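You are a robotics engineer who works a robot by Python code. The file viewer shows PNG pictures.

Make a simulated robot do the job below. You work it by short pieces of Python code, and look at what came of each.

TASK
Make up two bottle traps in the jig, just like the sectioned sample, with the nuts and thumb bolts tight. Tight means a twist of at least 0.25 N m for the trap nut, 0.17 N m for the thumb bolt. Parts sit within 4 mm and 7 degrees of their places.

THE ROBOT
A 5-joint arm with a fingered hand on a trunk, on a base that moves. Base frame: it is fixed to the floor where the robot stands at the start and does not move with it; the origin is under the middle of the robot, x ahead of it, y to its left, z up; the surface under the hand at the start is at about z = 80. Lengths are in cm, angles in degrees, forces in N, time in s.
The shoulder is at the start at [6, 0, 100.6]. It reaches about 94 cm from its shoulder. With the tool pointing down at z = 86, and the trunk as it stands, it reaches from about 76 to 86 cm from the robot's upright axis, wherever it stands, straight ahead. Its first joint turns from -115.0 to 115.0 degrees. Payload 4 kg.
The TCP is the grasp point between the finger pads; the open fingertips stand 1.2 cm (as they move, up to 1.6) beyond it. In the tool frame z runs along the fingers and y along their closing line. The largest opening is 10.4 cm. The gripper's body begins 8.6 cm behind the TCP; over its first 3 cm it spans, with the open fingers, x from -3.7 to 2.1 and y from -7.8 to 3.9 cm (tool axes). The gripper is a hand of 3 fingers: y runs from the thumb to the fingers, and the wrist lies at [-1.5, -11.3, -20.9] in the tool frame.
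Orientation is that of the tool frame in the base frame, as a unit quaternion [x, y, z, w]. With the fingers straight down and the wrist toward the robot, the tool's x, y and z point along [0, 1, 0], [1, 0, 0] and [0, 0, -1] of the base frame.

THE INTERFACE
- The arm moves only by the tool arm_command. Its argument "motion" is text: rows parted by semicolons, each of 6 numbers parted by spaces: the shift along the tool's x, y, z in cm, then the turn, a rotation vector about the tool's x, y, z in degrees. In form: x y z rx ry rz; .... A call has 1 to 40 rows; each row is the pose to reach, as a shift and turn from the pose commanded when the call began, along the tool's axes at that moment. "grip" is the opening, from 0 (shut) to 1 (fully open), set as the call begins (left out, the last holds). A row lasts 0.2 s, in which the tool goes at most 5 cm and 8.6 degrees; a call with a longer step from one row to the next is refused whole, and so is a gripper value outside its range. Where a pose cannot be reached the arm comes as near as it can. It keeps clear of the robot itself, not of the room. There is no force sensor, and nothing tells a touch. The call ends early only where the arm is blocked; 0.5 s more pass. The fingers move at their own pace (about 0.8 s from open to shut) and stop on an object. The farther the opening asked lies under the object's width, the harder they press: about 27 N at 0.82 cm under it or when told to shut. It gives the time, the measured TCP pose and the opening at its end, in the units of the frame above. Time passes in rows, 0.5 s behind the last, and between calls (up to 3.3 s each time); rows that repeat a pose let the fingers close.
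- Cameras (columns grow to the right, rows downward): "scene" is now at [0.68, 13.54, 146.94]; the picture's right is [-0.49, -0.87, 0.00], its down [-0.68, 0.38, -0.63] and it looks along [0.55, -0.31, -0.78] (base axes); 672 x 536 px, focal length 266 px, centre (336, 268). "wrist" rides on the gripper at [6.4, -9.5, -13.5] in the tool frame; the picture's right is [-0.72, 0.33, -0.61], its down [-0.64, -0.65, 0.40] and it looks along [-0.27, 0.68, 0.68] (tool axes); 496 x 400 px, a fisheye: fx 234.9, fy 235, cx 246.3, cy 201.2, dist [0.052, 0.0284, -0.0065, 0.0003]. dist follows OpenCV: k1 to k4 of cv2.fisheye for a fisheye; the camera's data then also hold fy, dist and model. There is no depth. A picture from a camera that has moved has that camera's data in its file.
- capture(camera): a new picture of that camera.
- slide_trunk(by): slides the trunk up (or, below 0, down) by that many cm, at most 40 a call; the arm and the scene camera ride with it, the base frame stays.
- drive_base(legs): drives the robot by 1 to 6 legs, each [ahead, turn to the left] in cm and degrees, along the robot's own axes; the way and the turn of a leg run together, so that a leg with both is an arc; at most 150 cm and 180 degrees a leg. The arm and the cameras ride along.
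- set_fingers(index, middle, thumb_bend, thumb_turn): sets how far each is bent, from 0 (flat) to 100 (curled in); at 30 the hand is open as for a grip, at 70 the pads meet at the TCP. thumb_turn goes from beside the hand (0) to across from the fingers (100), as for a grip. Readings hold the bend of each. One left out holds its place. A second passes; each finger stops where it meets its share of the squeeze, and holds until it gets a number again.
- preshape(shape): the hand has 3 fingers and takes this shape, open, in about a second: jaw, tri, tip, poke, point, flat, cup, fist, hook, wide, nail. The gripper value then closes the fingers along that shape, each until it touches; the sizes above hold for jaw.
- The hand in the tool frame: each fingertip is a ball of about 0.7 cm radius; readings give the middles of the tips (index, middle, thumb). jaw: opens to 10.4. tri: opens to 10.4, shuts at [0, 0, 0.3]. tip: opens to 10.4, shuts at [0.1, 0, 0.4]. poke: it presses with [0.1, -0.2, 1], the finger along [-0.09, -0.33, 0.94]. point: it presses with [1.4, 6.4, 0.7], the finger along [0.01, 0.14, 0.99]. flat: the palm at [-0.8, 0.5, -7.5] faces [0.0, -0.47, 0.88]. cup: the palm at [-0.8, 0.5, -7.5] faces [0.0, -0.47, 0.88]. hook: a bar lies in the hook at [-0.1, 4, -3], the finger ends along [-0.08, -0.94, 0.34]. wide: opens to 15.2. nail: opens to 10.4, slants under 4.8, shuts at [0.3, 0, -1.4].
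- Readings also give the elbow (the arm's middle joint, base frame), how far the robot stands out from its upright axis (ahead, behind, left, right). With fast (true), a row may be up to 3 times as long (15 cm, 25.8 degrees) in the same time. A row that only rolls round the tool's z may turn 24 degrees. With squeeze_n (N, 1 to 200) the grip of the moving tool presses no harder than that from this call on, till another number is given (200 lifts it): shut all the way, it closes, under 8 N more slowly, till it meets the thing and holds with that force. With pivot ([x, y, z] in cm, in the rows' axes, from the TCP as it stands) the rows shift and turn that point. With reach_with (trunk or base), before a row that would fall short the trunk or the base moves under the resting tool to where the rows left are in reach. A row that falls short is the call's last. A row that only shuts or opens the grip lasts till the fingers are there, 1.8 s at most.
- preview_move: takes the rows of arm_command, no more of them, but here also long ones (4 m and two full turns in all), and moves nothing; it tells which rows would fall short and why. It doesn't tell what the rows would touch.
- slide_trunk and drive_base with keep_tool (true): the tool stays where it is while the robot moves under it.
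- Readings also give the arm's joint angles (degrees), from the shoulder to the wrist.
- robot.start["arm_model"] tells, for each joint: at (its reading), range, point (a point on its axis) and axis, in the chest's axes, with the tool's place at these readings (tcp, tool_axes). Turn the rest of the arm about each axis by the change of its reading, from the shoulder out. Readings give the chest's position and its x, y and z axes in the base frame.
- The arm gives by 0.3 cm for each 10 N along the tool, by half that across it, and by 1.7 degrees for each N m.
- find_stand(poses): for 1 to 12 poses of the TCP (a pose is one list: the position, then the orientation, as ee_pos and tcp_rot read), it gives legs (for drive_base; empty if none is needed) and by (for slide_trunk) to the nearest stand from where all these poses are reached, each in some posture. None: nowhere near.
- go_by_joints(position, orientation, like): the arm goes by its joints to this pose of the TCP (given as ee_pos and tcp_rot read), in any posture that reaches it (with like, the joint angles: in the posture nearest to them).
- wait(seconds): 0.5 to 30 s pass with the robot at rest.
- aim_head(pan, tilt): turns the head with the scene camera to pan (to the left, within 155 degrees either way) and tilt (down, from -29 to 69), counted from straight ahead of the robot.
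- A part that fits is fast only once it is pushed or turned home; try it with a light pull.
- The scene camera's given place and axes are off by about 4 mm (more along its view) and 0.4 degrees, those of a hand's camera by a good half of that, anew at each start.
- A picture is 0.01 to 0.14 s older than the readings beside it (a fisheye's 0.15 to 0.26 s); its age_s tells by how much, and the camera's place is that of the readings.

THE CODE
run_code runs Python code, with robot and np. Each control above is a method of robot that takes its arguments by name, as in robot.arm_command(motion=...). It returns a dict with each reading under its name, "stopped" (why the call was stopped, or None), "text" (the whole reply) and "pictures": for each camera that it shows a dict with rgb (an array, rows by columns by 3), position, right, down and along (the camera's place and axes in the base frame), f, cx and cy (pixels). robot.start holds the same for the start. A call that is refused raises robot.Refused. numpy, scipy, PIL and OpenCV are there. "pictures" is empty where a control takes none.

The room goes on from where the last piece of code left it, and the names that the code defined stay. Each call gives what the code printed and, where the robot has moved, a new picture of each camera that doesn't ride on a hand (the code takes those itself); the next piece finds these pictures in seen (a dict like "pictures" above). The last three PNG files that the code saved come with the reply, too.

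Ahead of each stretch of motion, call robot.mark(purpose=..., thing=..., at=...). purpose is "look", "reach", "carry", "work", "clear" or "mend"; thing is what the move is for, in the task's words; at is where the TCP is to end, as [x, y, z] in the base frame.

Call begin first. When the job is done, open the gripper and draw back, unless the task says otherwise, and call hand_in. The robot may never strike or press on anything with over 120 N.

Request:
begin()

```text
The code runs in /workdir/runs/start0.
t: 0.0
ee_pos: [38.91, -20.11, 101.97]
tcp_rot: [0.883, 0.469, 0.004, -0.002]
gripper_width: 10.38
shape: jaw
bend: [30.0, 30.0, 30.0, 97.0]
fingertips: [[0.55, 5.84, 0.26], [-1.11, 5.93, 0.38], [0.01, -5.89, 0.16]]
joint angles: [33.6, -17.6, 0.0, 132.1, 0.0, 28.6, 0.6]
elbow: [0.13, 3.9, 133.92]
trunk travel left (down, up): [-51.9, 47.1]
robot x, y, heading: [0.08, -0.02, 0.2]
stands out: [45.2, 28.6, 32.6, 32.6]
chest position: [0.01, 0.12, 100.66]
chest axes: [[1.0, 0.0, 0.0], [0.0, 1.0, -0.0001], [0.0, 0.0001, 1.0]]
head pan, tilt: [-29.3, 51.2]
at 0 s; pictures: scene
```

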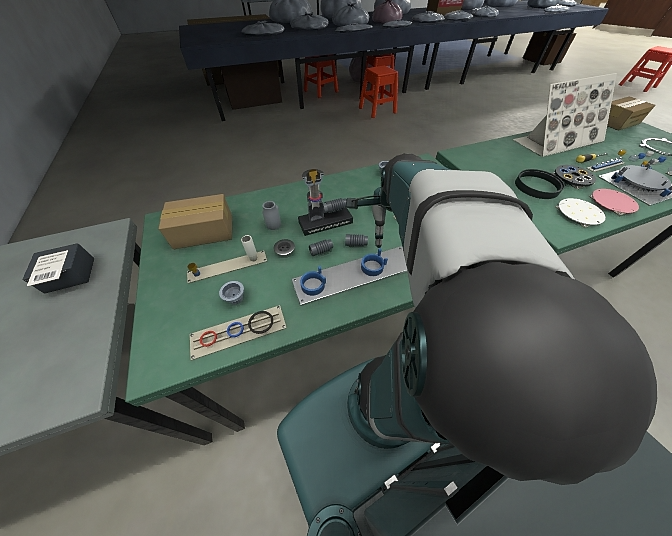

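```python
import cv2, json
from PIL import Image
for k,v in robot.start.items():
    if k!='pictures': print(k, v if k!='text' else '')
print(robot.start['pictures'].keys())
p=robot.start['pictures']['scene']
print({k:v for k,v in p.items() if k!='rgb'})
def zoom(img,x0,y0,x1,y1,s,name):
    c=img[y0:y1,x0:x1]
    c=cv2.resize(c,None,fx=s,fy=s,interpolation=cv2.INTER_CUBIC)
    Image.fromarray(c).save(name)
zoom(p['rgb'],150,150,430,380,4,'a.png')
w=robot.capture(camera='wrist')
print(w.keys())
pw=w['pictures']['wrist']
print({k:v for k,v in pw.items() if k!='rgb'})
zoom(pw['rgb'],0,0,496,400,2,'b.png')
```

```text
stopped None
text 
t 0.0
ee_pos [38.91, -20.11, 101.97]
tcp_rot [0.883, 0.469, 0.004, -0.002]
gripper_width 10.38
shape jaw
bend [30.0, 30.0, 30.0, 97.0]
fingertips [[0.55, 5.84, 0.26], [-1.11, 5.93, 0.38], [0.01, -5.89, 0.16]]
joint angles [33.6, -17.6, 0.0, 132.1, 0.0, 28.6, 0.6]
elbow [0.13, 3.9, 133.92]
trunk travel left (down, up) [-51.9, 47.1]
robot x, y, heading [0.08, -0.02, 0.2]
stands out [45.2, 28.6, 32.6, 32.6]
chest position [0.01, 0.12, 100.66]
chest axes [[1.0, 0.0, 0.0], [0.0, 1.0, -0.0001], [0.0, 0.0001, 1.0]]
head pan, tilt [-29.3, 51.2]
arm_model {'at': [33.61, -17.62, 0.0, 132.06, 0.0, 28.57, 0.63], 'range': [[-112.0, 112.0], [-18.0, 155.0], [0.0, 0.0], [2.0, 147.0], [0.0, 0.0], [-115.0, 115.0], [-172.0, 172.0]], 'point': [[6.0, -0.01, -9.99], [6.0, -0.01, 0.01], [3.43, 1.7, 9.71], [0.41, 3.71, 33.48], [10.3, -2.87, 32.19], [28.59, -15.02, 22.22], [32.09, -17.35, 16.63]], 'axis': [[0.0, 0.0001, -1.0], [0.5536, 0.8328, 0.0], [0.0, 0.0, 0.0], [0.5536, 0.8328, 0.0], [0.0, 0.0, 0.0], [0.5536, 0.8328, 0.0], [0.5012, -0.3331, -0.7987]], 'slides': [False, False, False, False, False, False, False], 'tcp': [38.9, -20.02, 1.3], 'tool_axes': [[0.5608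, 0.8279, 0.0066], [0.8279, -0.5609, -0.0001], [0.0037, 0.0055, -1.0]]}
dict_keys(['scene', 'wrist'])
{'position': array([  0.68,  13.54, 146.94]), 'right': array([-0.49  , -0.8717,  0.    ]), 'down': array([-0.6797,  0.3821, -0.6261]), 'along': array([ 0.5458, -0.3068, -0.7798]), 'f': 265.6, 'cx': 336.0, 'cy': 268.0, 'age_s': 0.051}
dict_keys(['stopped', 'text', 'taken', 'pictures'])
{'position': array([ 34.53,  -9.35, 115.51]), 'right': array([-0.1359, -0.7818,  0.6086]), 'down': array([-0.898 , -0.1624, -0.409 ]), 'along': array([ 0.4186, -0.6021, -0.6799]), 'f': 234.9, 'cx': 246.3, 'cy': 201.2, 'fy': 235.0, 'dist': array([ 0.052 ,  0.0284, -0.0065,  0.0003]), 'model': 'fisheye', 'age_s': 0.196}
at 0 s; pictures: a.png, b.png
```

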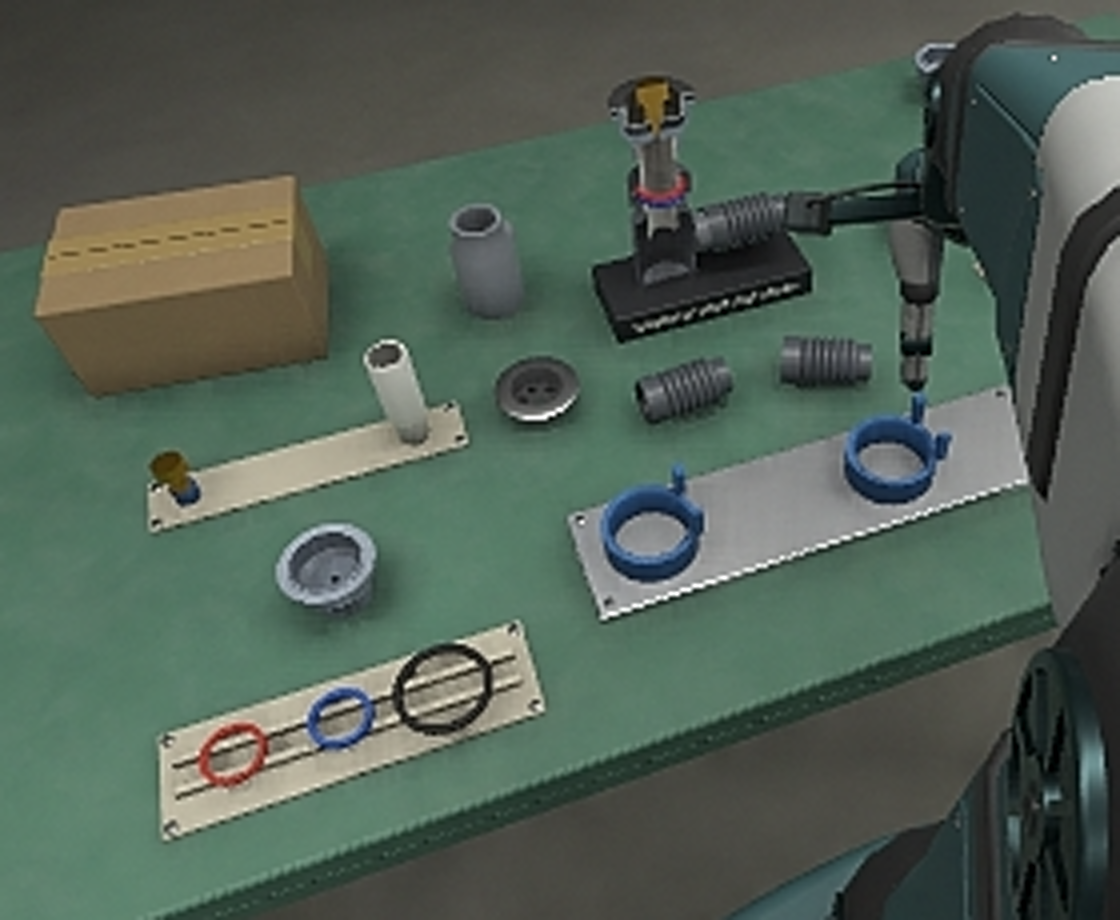

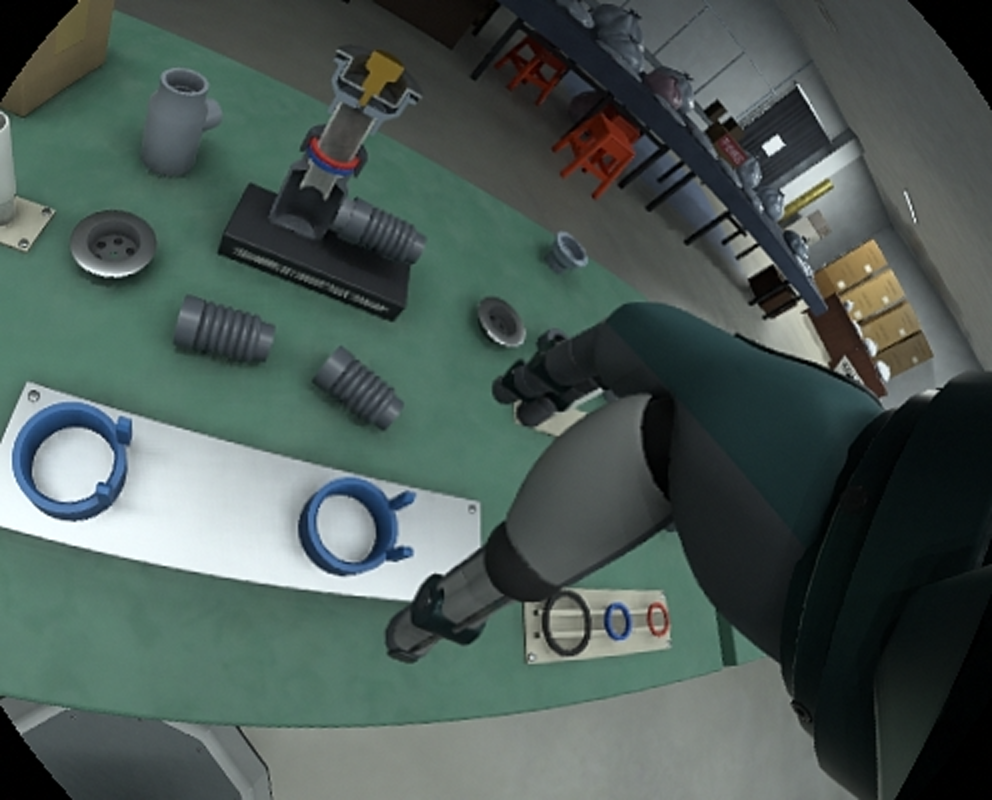

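```python
def avg(cam,n=6):
    ims=[]
    for i in range(n):
        r=robot.capture(camera=cam)['pictures'][cam]
        ims.append(r['rgb'].astype(float))
    r=dict(r); r['rgb']=np.clip(np.mean(ims,0),0,255).round().astype(np.uint8)
    return r
S0=avg('scene'); W0=avg('wrist')
def zoom(img,x0,y0,x1,y1,s,name,g=1.0):
    c=img[y0:y1,x0:x1]
    if g!=1.0: c=(255*(c/255.)**g).astype(np.uint8)
    c=cv2.resize(c,None,fx=s,fy=s,interpolation=cv2.INTER_LANCZOS4)
    Image.fromarray(c).save(name)
zoom(S0['rgb'],290,160,370,245,12,'a.png',0.7)
zoom(W0['rgb'],100,10,230,170,7,'b.png',0.7)
```

```text
at 0 s; pictures: a.png, b.png
```

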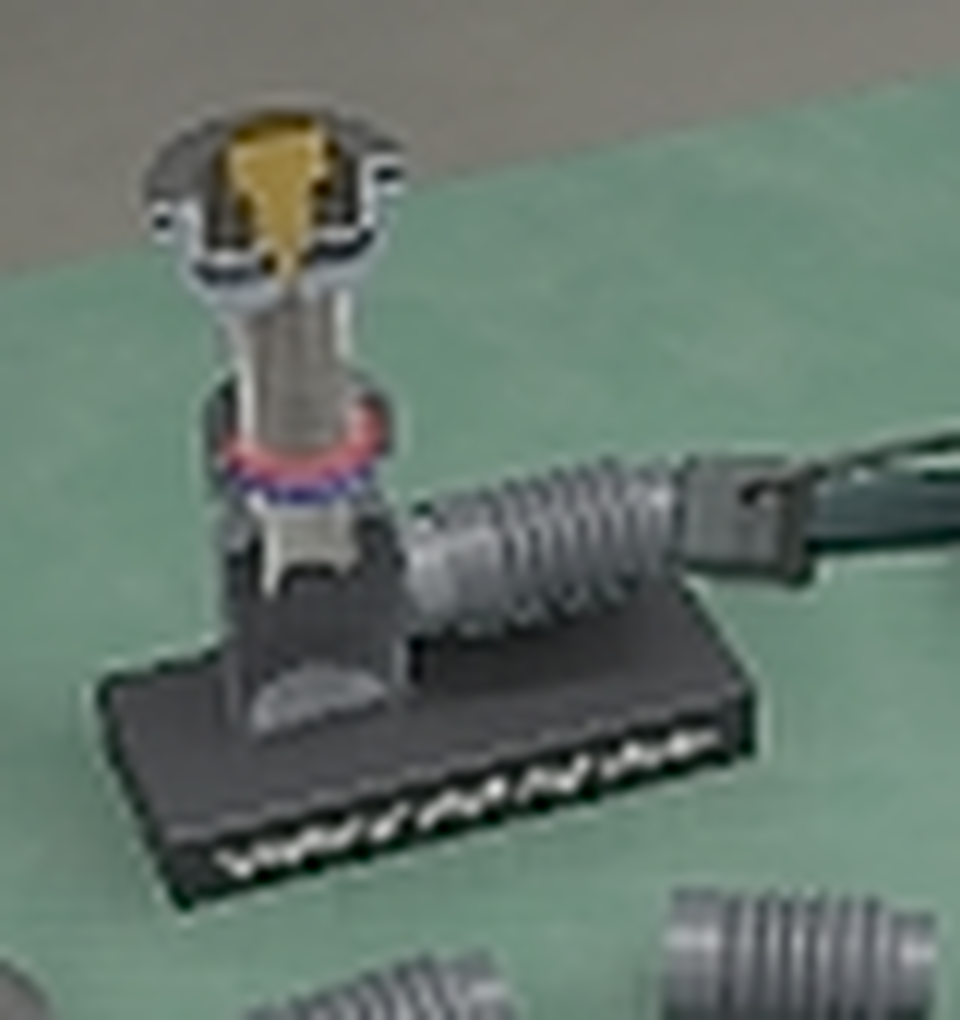

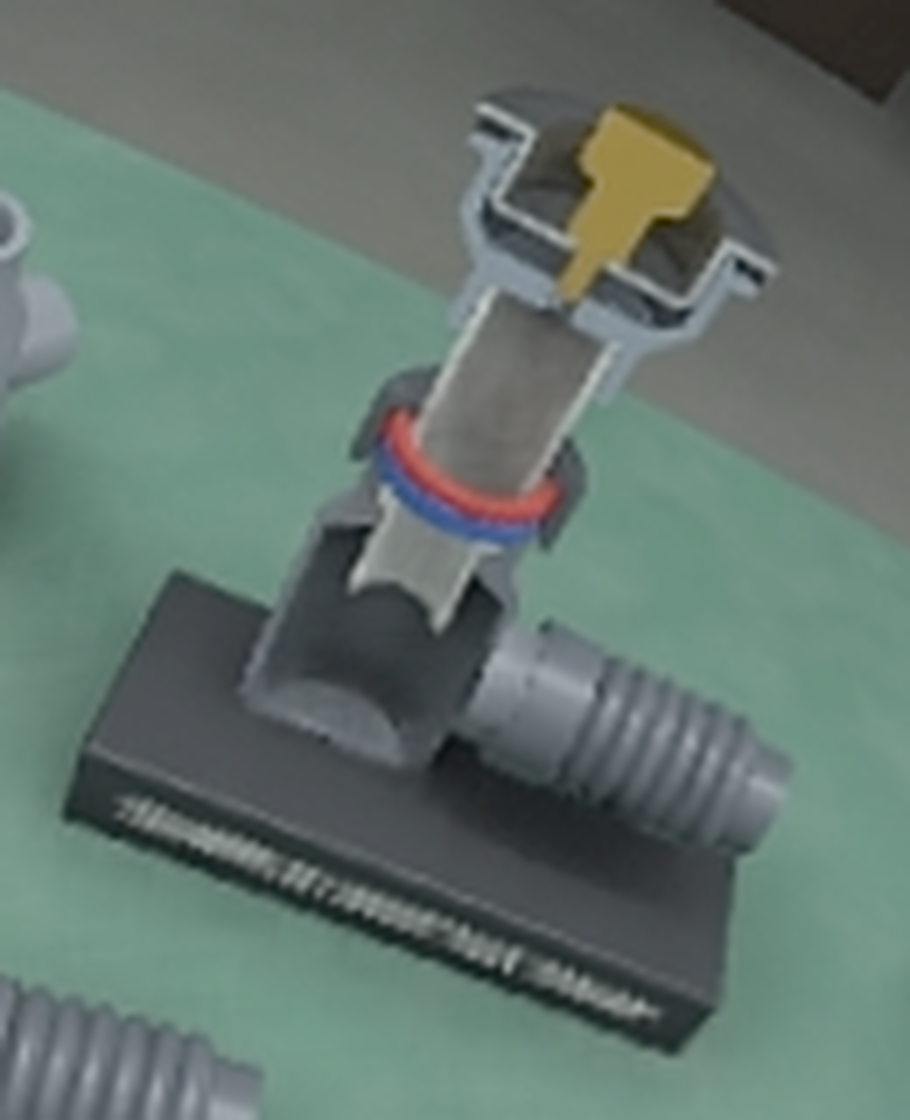

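```python
lib = r'''
import numpy as np, cv2
from PIL import Image, ImageDraw
from scipy.spatial.transform import Rotation as Rot
from scipy.optimize import least_squares
def camR(p):
    R=np.array([p['right'],p['down'],p['along']],float).T
    u,s,vt=np.linalg.svd(R); return u@vt
def proj(p,X):
    X=np.atleast_2d(np.asarray(X,float)); c=(X-np.asarray(p['position']))@camR(p)
    if p.get('model')=='fisheye':
        r=np.hypot(c[:,0],c[:,1]); th=np.arctan2(r,c[:,2]); k=p['dist']
        td=th*(1+k[0]*th**2+k[1]*th**4+k[2]*th**6+k[3]*th**8); s=td/np.maximum(r,1e-9)
        return np.c_[p['f']*c[:,0]*s+p['cx'],p['fy']*c[:,1]*s+p['cy']]
    return np.c_[p['f']*c[:,0]/c[:,2]+p['cx'],p['f']*c[:,1]/c[:,2]+p['cy']]
def ray(p,uv):
    uv=np.atleast_2d(np.asarray(uv,float))
    if p.get('model')=='fisheye':
        a=(uv[:,0]-p['cx'])/p['f']; b=(uv[:,1]-p['cy'])/p['fy']; td=np.hypot(a,b); th=td.copy(); k=p['dist']
        for i in range(20):
            f=th*(1+k[0]*th**2+k[1]*th**4+k[2]*th**6+k[3]*th**8)-td
            th=th-f/(1+3*k[0]*th**2+5*k[1]*th**4+7*k[2]*th**6+9*k[3]*th**8)
        s=np.sin(th)/np.maximum(td,1e-9); d=np.c_[a*s,b*s,np.cos(th)]
    else:
        d=np.c_[(uv[:,0]-p['cx'])/p['f'],(uv[:,1]-p['cy'])/p['f'],np.ones(len(uv))]
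        d/=np.linalg.norm(d,axis=1)[:,None]
    return d@camR(p).T
def onz(p,uv,z):
    d=ray(p,uv); o=np.asarray(p['position']); return o+d*((z-o[2])/d[:,2])[:,None]
def tri(*obs):
    A=np.zeros((3,3)); b=np.zeros(3)
    for p,uv in obs:
        d=ray(p,uv)[0]; M=np.eye(3)-np.outer(d,d); A+=M; b+=M@np.asarray(p['position'])
    X=np.linalg.solve(A,b)
    return X.round(2),[ (proj(p,X)[0]-uv).round(1) for p,uv in obs]
def sample(p,X,interp=cv2.INTER_CUBIC):
    sh=X.shape[:2]; uv=proj(p,X.reshape(-1,3)).reshape(sh+(2,)).astype(np.float32)
    return cv2.remap(p['rgb'],uv[...,0],uv[...,1],interp)
def gam(c,g): return (255*(c/255.)**g).astype(np.uint8)
def topview(p,z,x0,x1,y0,y1,s=20,g=0.8,grid=5,name=None):
    # up = +x, left = +y
    xs=x1-(np.arange(int((x1-x0)*s))+.5)/s; ys=y1-(np.arange(int((y1-y0)*s))+.5)/s
    X=np.stack(np.broadcast_arrays(xs[:,None],ys[None,:],z),-1).astype(float)
    im=gam(sample(p,X),g); im=np.ascontiguousarray(im)
    if grid:
        for x in np.arange(np.ceil(x0/grid)*grid,x1,grid):
            cv2.putText(im,'%g'%x,(2,int((x1-x)*s)),0,0.4,(255,255,0),1)
            for y in np.arange(np.ceil(y0/grid)*grid,y1,grid):
                cv2.drawMarker(im,(int((y1-y)*s),int((x1-x)*s)),(255,255,0),cv2.MARKER_CROSS,5,1)
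        for y in np.arange(np.ceil(y0/grid)*grid,y1,grid): cv2.putText(im,'%g'%y,(int((y1-y)*s),12),0,0.4,(255,255,0),1)
    if name: Image.fromarray(im).save(name)
    return im
def planeview(p,c,u,v,w,h,s=40,g=0.8,grid=1,name=None):
    # u to the right, v up; c the middle
    c,u,v=map(lambda a:np.asarray(a,float),(c,u,v))
    a=(np.arange(int(w*s))+.5)/s-w/2; b=h/2-(np.arange(int(h*s))+.5)/s
    X=c+a[None,:,None]*u+b[:,None,None]*v
    im=np.ascontiguousarray(gam(sample(p,X),g))
    if grid:
        for y in np.arange(np.ceil(-h/2/grid)*grid,h/2,grid):
            cv2.putText(im,'%g'%y,(2,int((h/2-y)*s)),0,0.4,(255,255,0),1)
            for x in np.arange(np.ceil(-w/2/grid)*grid,w/2,grid):
                cv2.circle(im,(int((x+w/2)*s),int((h/2-y)*s)),1,(255,255,0),-1)
        for x in np.arange(np.ceil(-w/2/grid)*grid,w/2,grid): cv2.putText(im,'%g'%x,(int((x+w/2)*s),12),0,0.4,(255,255,0),1)
    if name: Image.fromarray(im).save(name)
    return im
def crop(p,x0,y0,x1,y1,s,g=0.8,curves=(),ticks=10,name=None):
    x0,y0=max(int(x0),0),max(int(y0),0); x1,y1=int(x1),int(y1)
    c=gam(p['rgb'][y0:y1,x0:x1],g)
    c=np.ascontiguousarray(cv2.resize(c,None,fx=s,fy=s,interpolation=cv2.INTER_CUBIC))
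    cols=[(255,0,255),(255,255,0),(0,255,255),(255,128,0),(0,255,0),(255,0,0)]
    for i,X in enumerate(curves):
        uv=(proj(p,X)-[x0,y0]+.5)*s-.5
        for q in uv:
            if abs(q).max()<1e4: cv2.circle(c,(int(round(q[0])),int(round(q[1]))),1 if len(uv)>8 else 3,cols[i%6],-1)
    if ticks:
        for x in range((x0//ticks+1)*ticks,x1,ticks):
            X=int((x-x0+.5)*s); cv2.line(c,(X,0),(X,5),(255,255,0),1); cv2.putText(c,str(x),(X-10,16),0,0.33,(255,255,0),1)
        for y in range((y0//ticks+1)*ticks,y1,ticks):
            Y=int((y-y0+.5)*s); cv2.line(c,(0,Y),(5,Y),(255,255,0),1); cv2.putText(c,str(y),(6,Y+4),0,0.33,(255,255,0),1)
    if name: Image.fromarray(c).save(name)
    return c
def circ(c,r,n=48,ax=(0,0,1)):
    ax=np.asarray(ax,float); ax=ax/np.linalg.norm(ax)
    u=np.cross([0,1,0] if abs(ax[1])<.9 else [0,0,1],ax); u/=np.linalg.norm(u); v=np.cross(ax,u)
    t=np.arange(n)*2*np.pi/n
    return np.asarray(c,float)+r*(np.cos(t)[:,None]*u+np.sin(t)[:,None]*v)
def around(p,X,rad,s=None,size=600,**k):
    uv=proj(p,X)[0]; r=int(rad*p['f']/np.linalg.norm(np.asarray(X)-p['position'])*1.15)
    s=s or max(1,int(round(size/(2*r))))
    return crop(p,uv[0]-r,uv[1]-r,uv[0]+r,uv[1]+r,s,**k)
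def tile(ims,name,cols=None):
    cols=cols or len(ims); H=max(i.shape[0] for i in ims); W=max(i.shape[1] for i in ims)
    rows=(len(ims)+cols-1)//cols; out=np.zeros((H*rows,W*cols,3),np.uint8)
    for k,i in enumerate(ims): out[k//cols*H:k//cols*H+i.shape[0],k%cols*W:k%cols*W+i.shape[1]]=i
    Image.fromarray(out).save(name)
'''
open('lib.py','w').write(lib); exec(lib)
np.set_printoptions(suppress=True,precision=3,linewidth=160)
crop(S0,180,190,430,370,5,name='a.png')
crop(W0,0,20,350,350,3,ticks=20,name='b.png')
a=topview(S0,80,15,80,-60,40,s=12); b=topview(W0,80,15,80,-60,40,s=12); tile([a,b],'c.png',1)
```

```text
at 0 s; pictures: a.png, b.png, c.png
```

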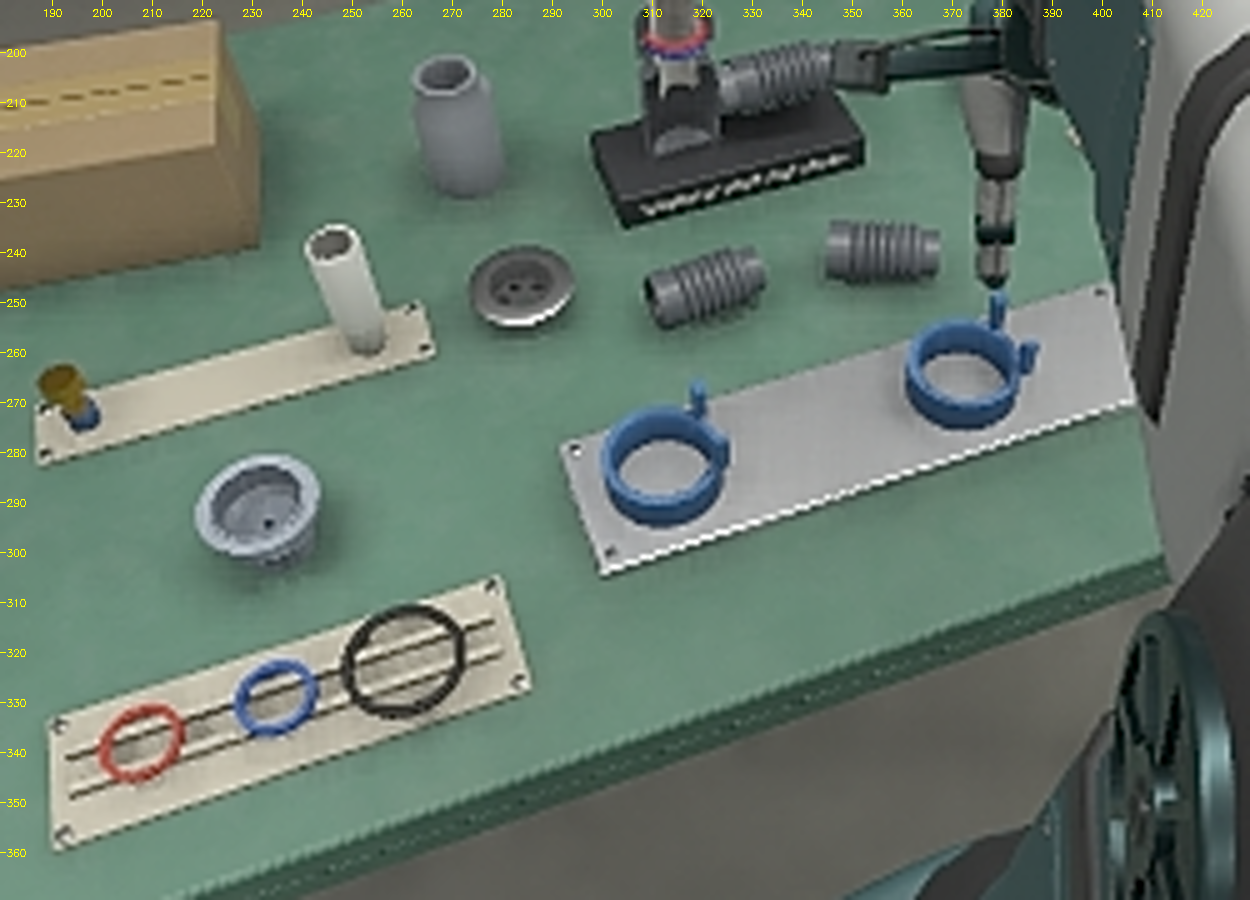

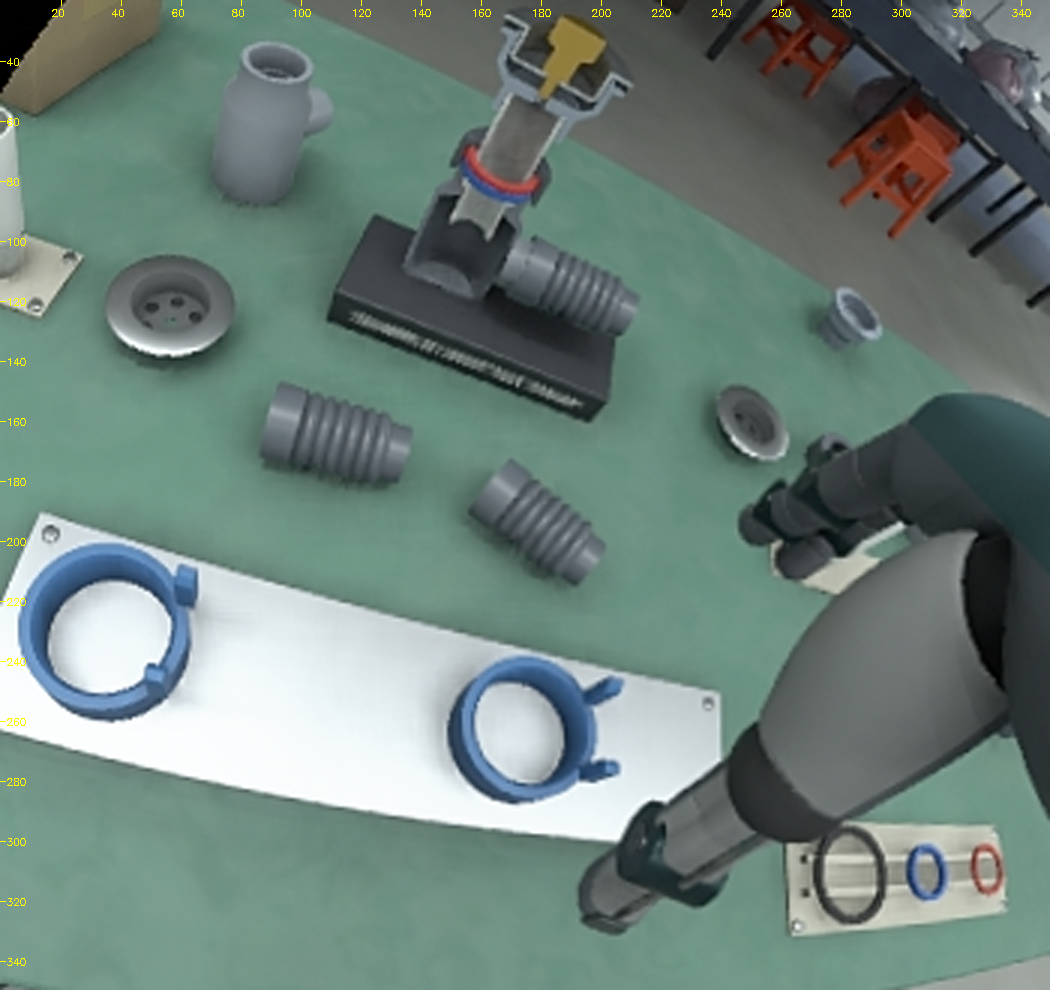

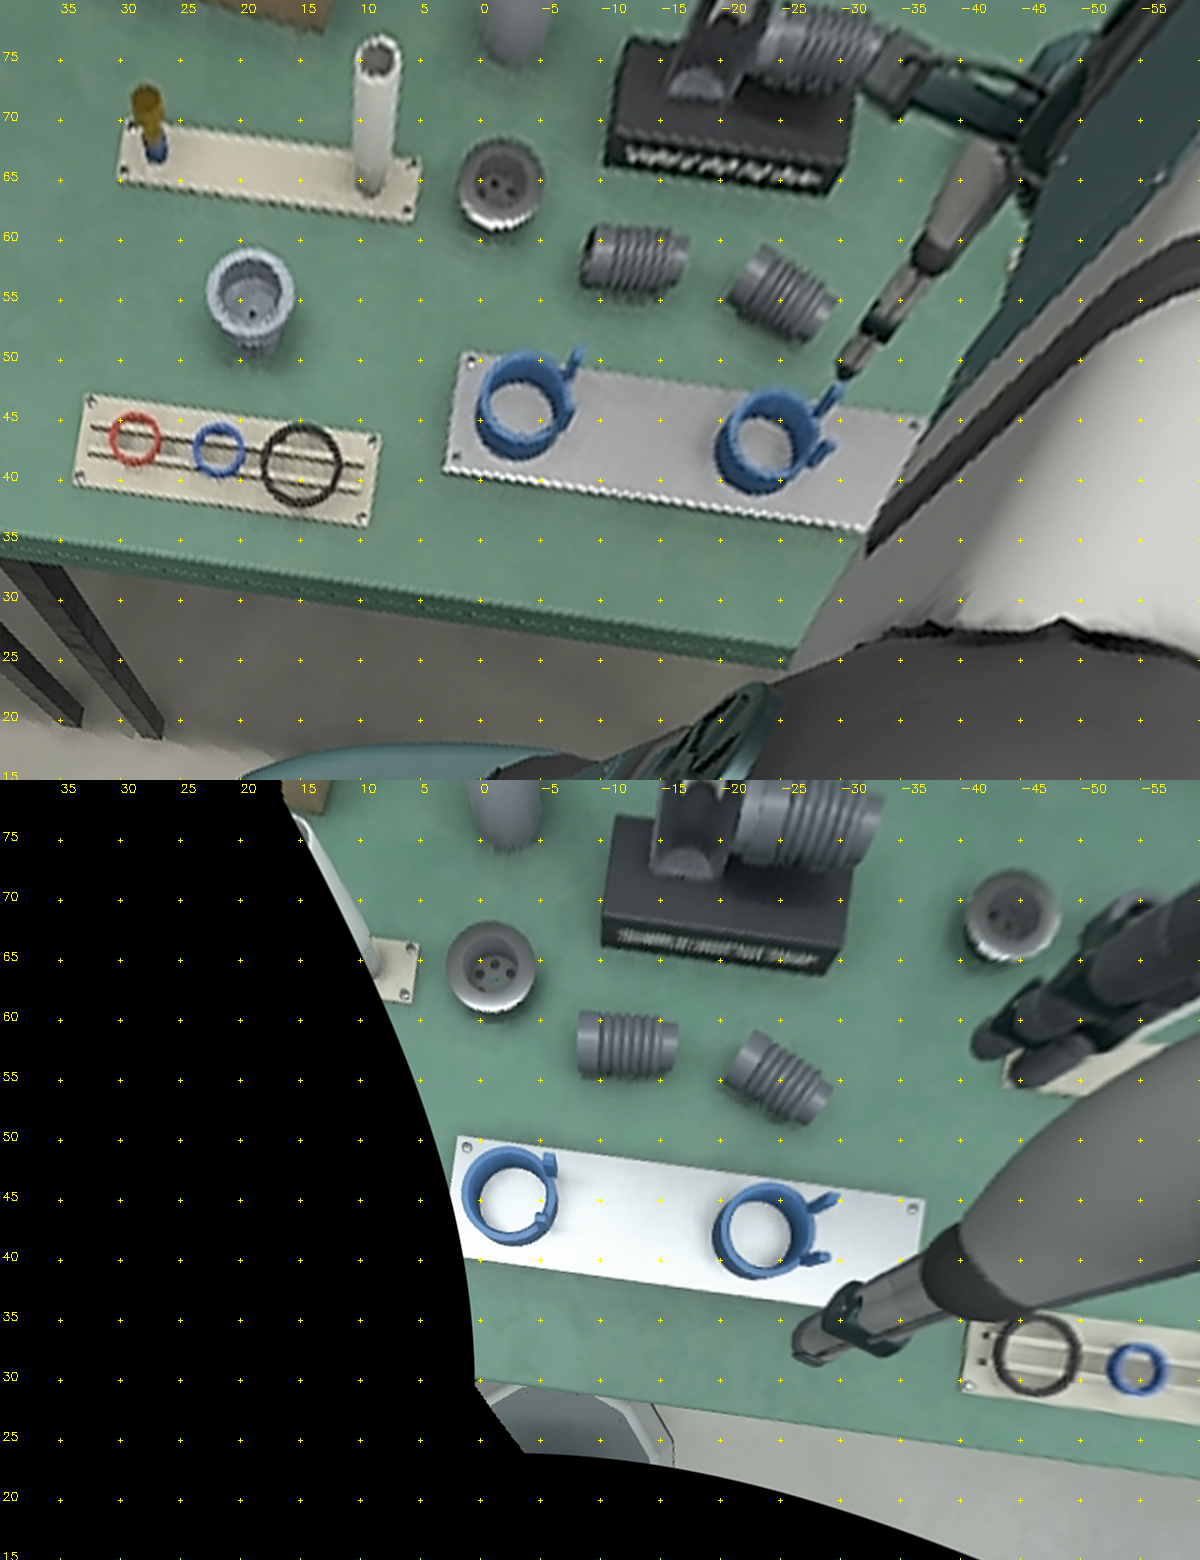

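```python
lib2=r'''
AM=robot.start['arm_model']
IDX=[0,1,3,5,6]
Q0=np.array(AM['at'])[IDX]
# clean model, expressed with J1 = 0
_R=Rot.from_rotvec(np.radians(Q0[0])*np.array([0,0,1.])).as_matrix(); _o=np.array([6.,0,0])
PT=[_o+_R@(np.array(AM['point'][i])-[6,-0.01,0.01]) for i in IDX]
AX=[_R@np.array(AM['axis'][i]) for i in IDX]; AX=[a/np.linalg.norm(a) for a in AX]
TCP0=_o+_R@(np.array(AM['tcp'])-[6,-0.01,0.01]); _u,_s,_v=np.linalg.svd(np.array(AM['tool_axes']).T); RT0=_R@(_u@_v)
QZ=Q0.copy(); QZ[0]=0
LIM=np.array(AM['range'])[IDX]
def fk(q,pts=False):
    R=np.eye(3); t=np.zeros(3); P=[]
    for i in range(5):
        P.append(R@PT[i]+t)
        Ri=Rot.from_rotvec(AX[i]*np.radians(q[i]-QZ[i])).as_matrix()
        t=t+R@(PT[i]-Ri@PT[i]); R=R@Ri
    if pts: return P
    return R@TCP0+t,R@RT0
'''
open('lib2.py','w').write(lib2); exec(lib2)
for a,b in zip(PT,AX): print(a,b)
print(TCP0); print(RT0)
print('roll axis in tool',RT0.T@AX[4],'wrist in tool',RT0.T@(PT[3]-TCP0))
print(fk(Q0))
print(robot.start['text'])
print('jig screws',tri((S0,(294.5,279.5)),(W0,(16.5,197.3))),tri((S0,(399.5,248)),(W0,(235.5,253.8))))
print('body top',tri((S0,(268.3,204.5)),(W0,(92,40.5))))
print('strainer',tri((S0,(283.7,246.5)),(W0,(56,120.5))))
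print('board screws',tri((S0,(262,251)),(W0,(23,105.3))),tri((S0,(264.5,259)),(W0,(11.5,121))))
print('peg',tri((S0,(319,266.5)),(W0,(62,211))),tri((S0,(379,249)),(W0,(204.5,247.5))))
print('sample bolt top',tri((S0,(312.7,171.5)),(W0,(194,29))))
```

```text
[  6.   0. -10.] [-0.  0. -1.]
[6. 0. 0.] [0. 1. 0.]
[-0.715  0.004 33.47 ] [0. 1. 0.]
[33.122  0.004 22.21 ] [0. 1. 0.]
[37.327  0.001 16.62 ] [ 0.602  0.    -0.799]
[44.476  1.547  1.29 ]
[[ 0.009  1.    -0.   ]
 [ 1.    -0.009  0.007]
 [ 0.007 -0.    -1.   ]]
roll axis in tool [0.    0.602 0.799] wrist in tool [ -1.504 -11.341 -20.93 ]
(array([ 38.901, -20.01 ,   1.289]), array([[ 0.561,  0.828,  0.004],
       [ 0.828, -0.561,  0.005],
       [ 0.007, -0.   , -1.   ]]))
t: 0.0
ee_pos: [38.91, -20.11, 101.97]
tcp_rot: [0.883, 0.469, 0.004, -0.002]
gripper_width: 10.38
shape: jaw
bend: [30.0, 30.0, 30.0, 97.0]
fingertips: [[0.55, 5.84, 0.26], [-1.11, 5.93, 0.38], [0.01, -5.89, 0.16]]
joint angles: [33.6, -17.6, 0.0, 132.1, 0.0, 28.6, 0.6]
elbow: [0.13, 3.9, 133.92]
trunk travel left (down, up): [-51.9, 47.1]
robot x, y, heading: [0.08, -0.02, 0.2]
stands out: [45.2, 28.6, 32.6, 32.6]
chest position: [0.01, 0.12, 100.66]
chest axes: [[1.0, 0.0, 0.0], [0.0, 1.0, -0.0001], [0.0, 0.0001, 1.0]]
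head pan, tilt: [-29.3, 51.2]
jig screws (array([49.15,  0.89, 80.85]), [array([0.2, 0.2]), array([-0.2, -0.6])]) (array([ 44.21, -35.77,  80.45]), [array([-0.1,  0.1]), array([ 0.2, -0. ])])
body top (array([76.46, -2.45, 89.53]), [array([0. , 0.3]), array([ 0.3, -0.4])])
strainer (array([62.86, -1.28, 81.89]), [array([0. , 0.1]), array([ 0. , -0.1])])
board screws (array([65.72,  5.59, 80.48]), [array([0.2, 0.3]), array([ 0.1, -0.7])]) (array([61.88,  6.08, 80.54]), [array([0.2, 0.3]), array([ 0. , -0.7])])
peg (array([46.2 , -6.36, 86.03]), [array([0.2, 0.1]), array([-0.3, -0.5])]) (array([ 43.44, -25.98,  85.94]), [array([ 0.2, -0.1]), array([-0.4, -0. ])])
sample bolt top (array([ 68.07, -16.22, 102.39]), [array([-0.,  0.]), array([ 0.1, -0. ])])
at 0 s; pictures: none, as the robot has not moved
```

```python
th=np.arctan2(-35.77-0.89,44.21-49.15); print(np.degrees(th))
UJ=np.array([np.cos(th),np.sin(th),0]); Z=np.array([0,0,1.])
a=planeview(W0,[67.9,-16.2,93],UJ,Z,12,24,s=45,g=0.7)
b=planeview(S0,[67.9,-16.2,93],UJ,Z,12,24,s=45,g=0.7)
tile([a,b],'a.png')
crop(W0,60,25,120,95,12,name='b.png',g=0.8)
crop(W0,225,105,340,225,8,name='c.png',g=0.6)
```

```text
-97.67447951689392
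at 0 s; pictures: a.png, b.png, c.png
```

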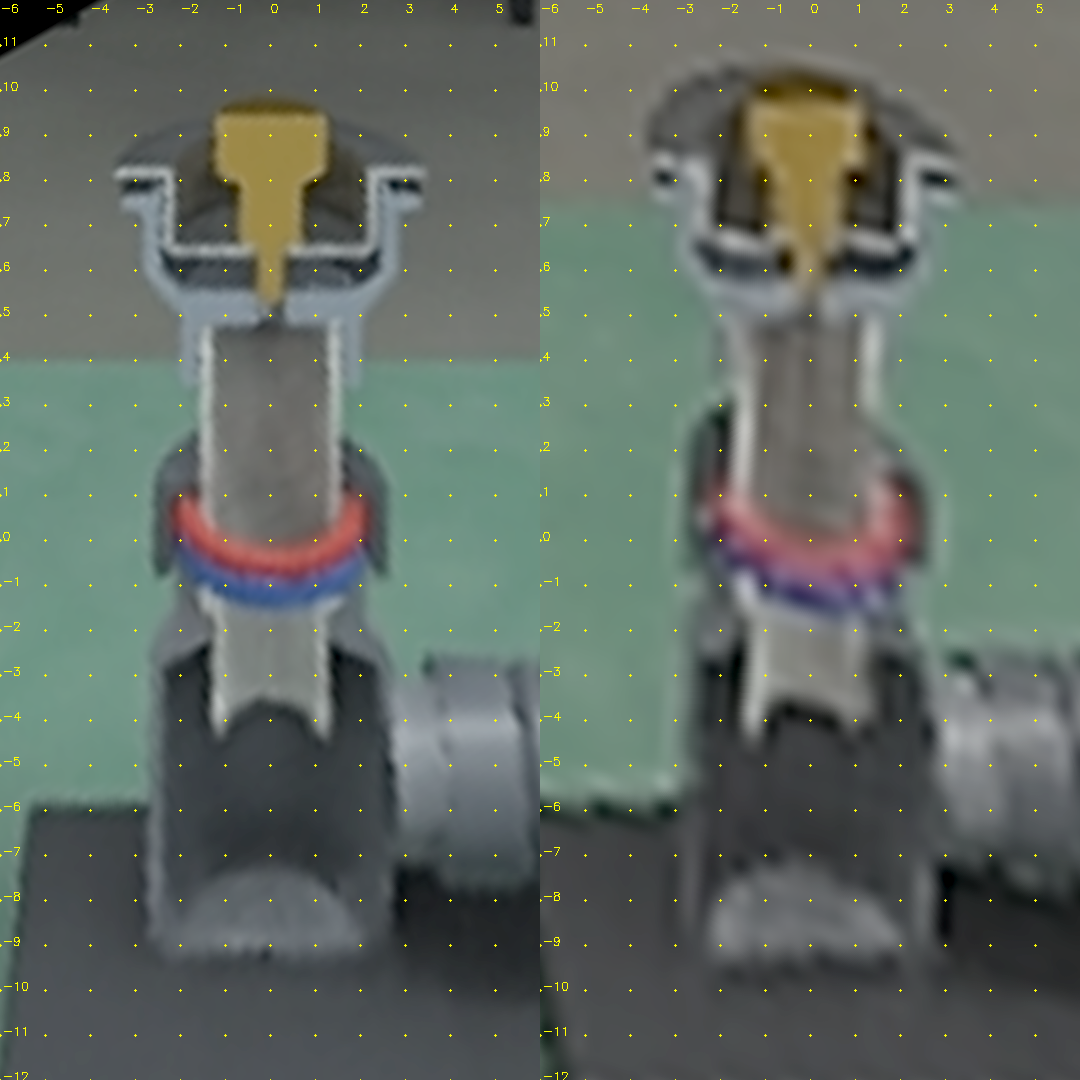

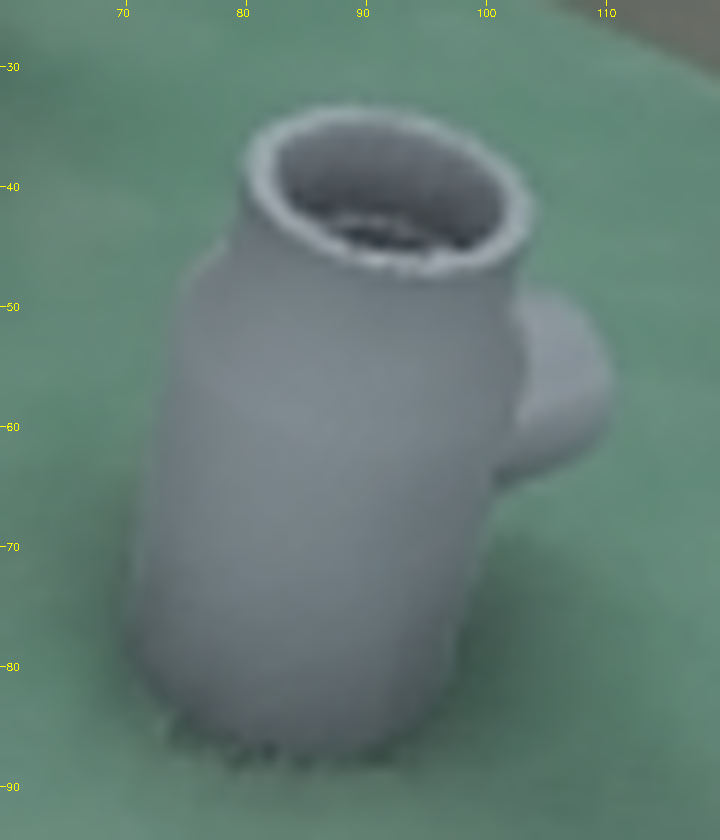

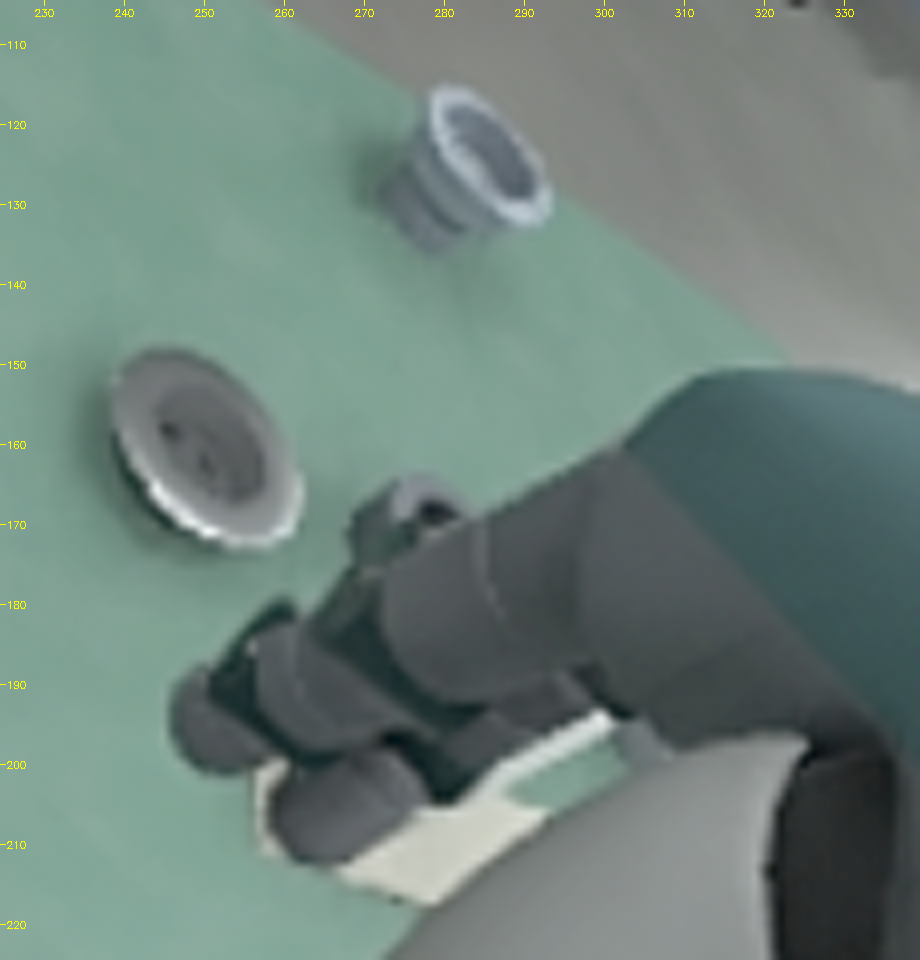

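```python
def hd(a): return np.array([np.cos(np.radians(a)),np.sin(np.radians(a)),0])
B1=np.array([76.46,-2.45,80.2])
ims=[]
for h in (-30,-45,-60):
    cv=[circ(B1+[0,0,9.3],2.05),circ(B1,2.7),circ(B1+[0,0,4.15]+hd(h)*5,1.55,ax=hd(h))]
    ims.append(around(W0,B1+[0,0,4.5],6,size=420,curves=cv))
for h in (-30,-45,-60):
    cv=[circ(B1+[0,0,9.3],2.05),circ(B1,2.7),circ(B1+[0,0,4.15]+hd(h)*5,1.55,ax=hd(h))]
    ims.append(around(S0,B1+[0,0,4.5],6,size=420,curves=cv))
tile(ims,'a.png',3)
a=crop(W0,0,190,80,270,7); b=crop(W0,140,225,220,305,7); c=crop(S0,290,255,335,300,12); d=crop(S0,350,240,395,285,12)
tile([a,b,c,d],'b.png',2)
```

```text
at 0 s; pictures: a.png, b.png
```

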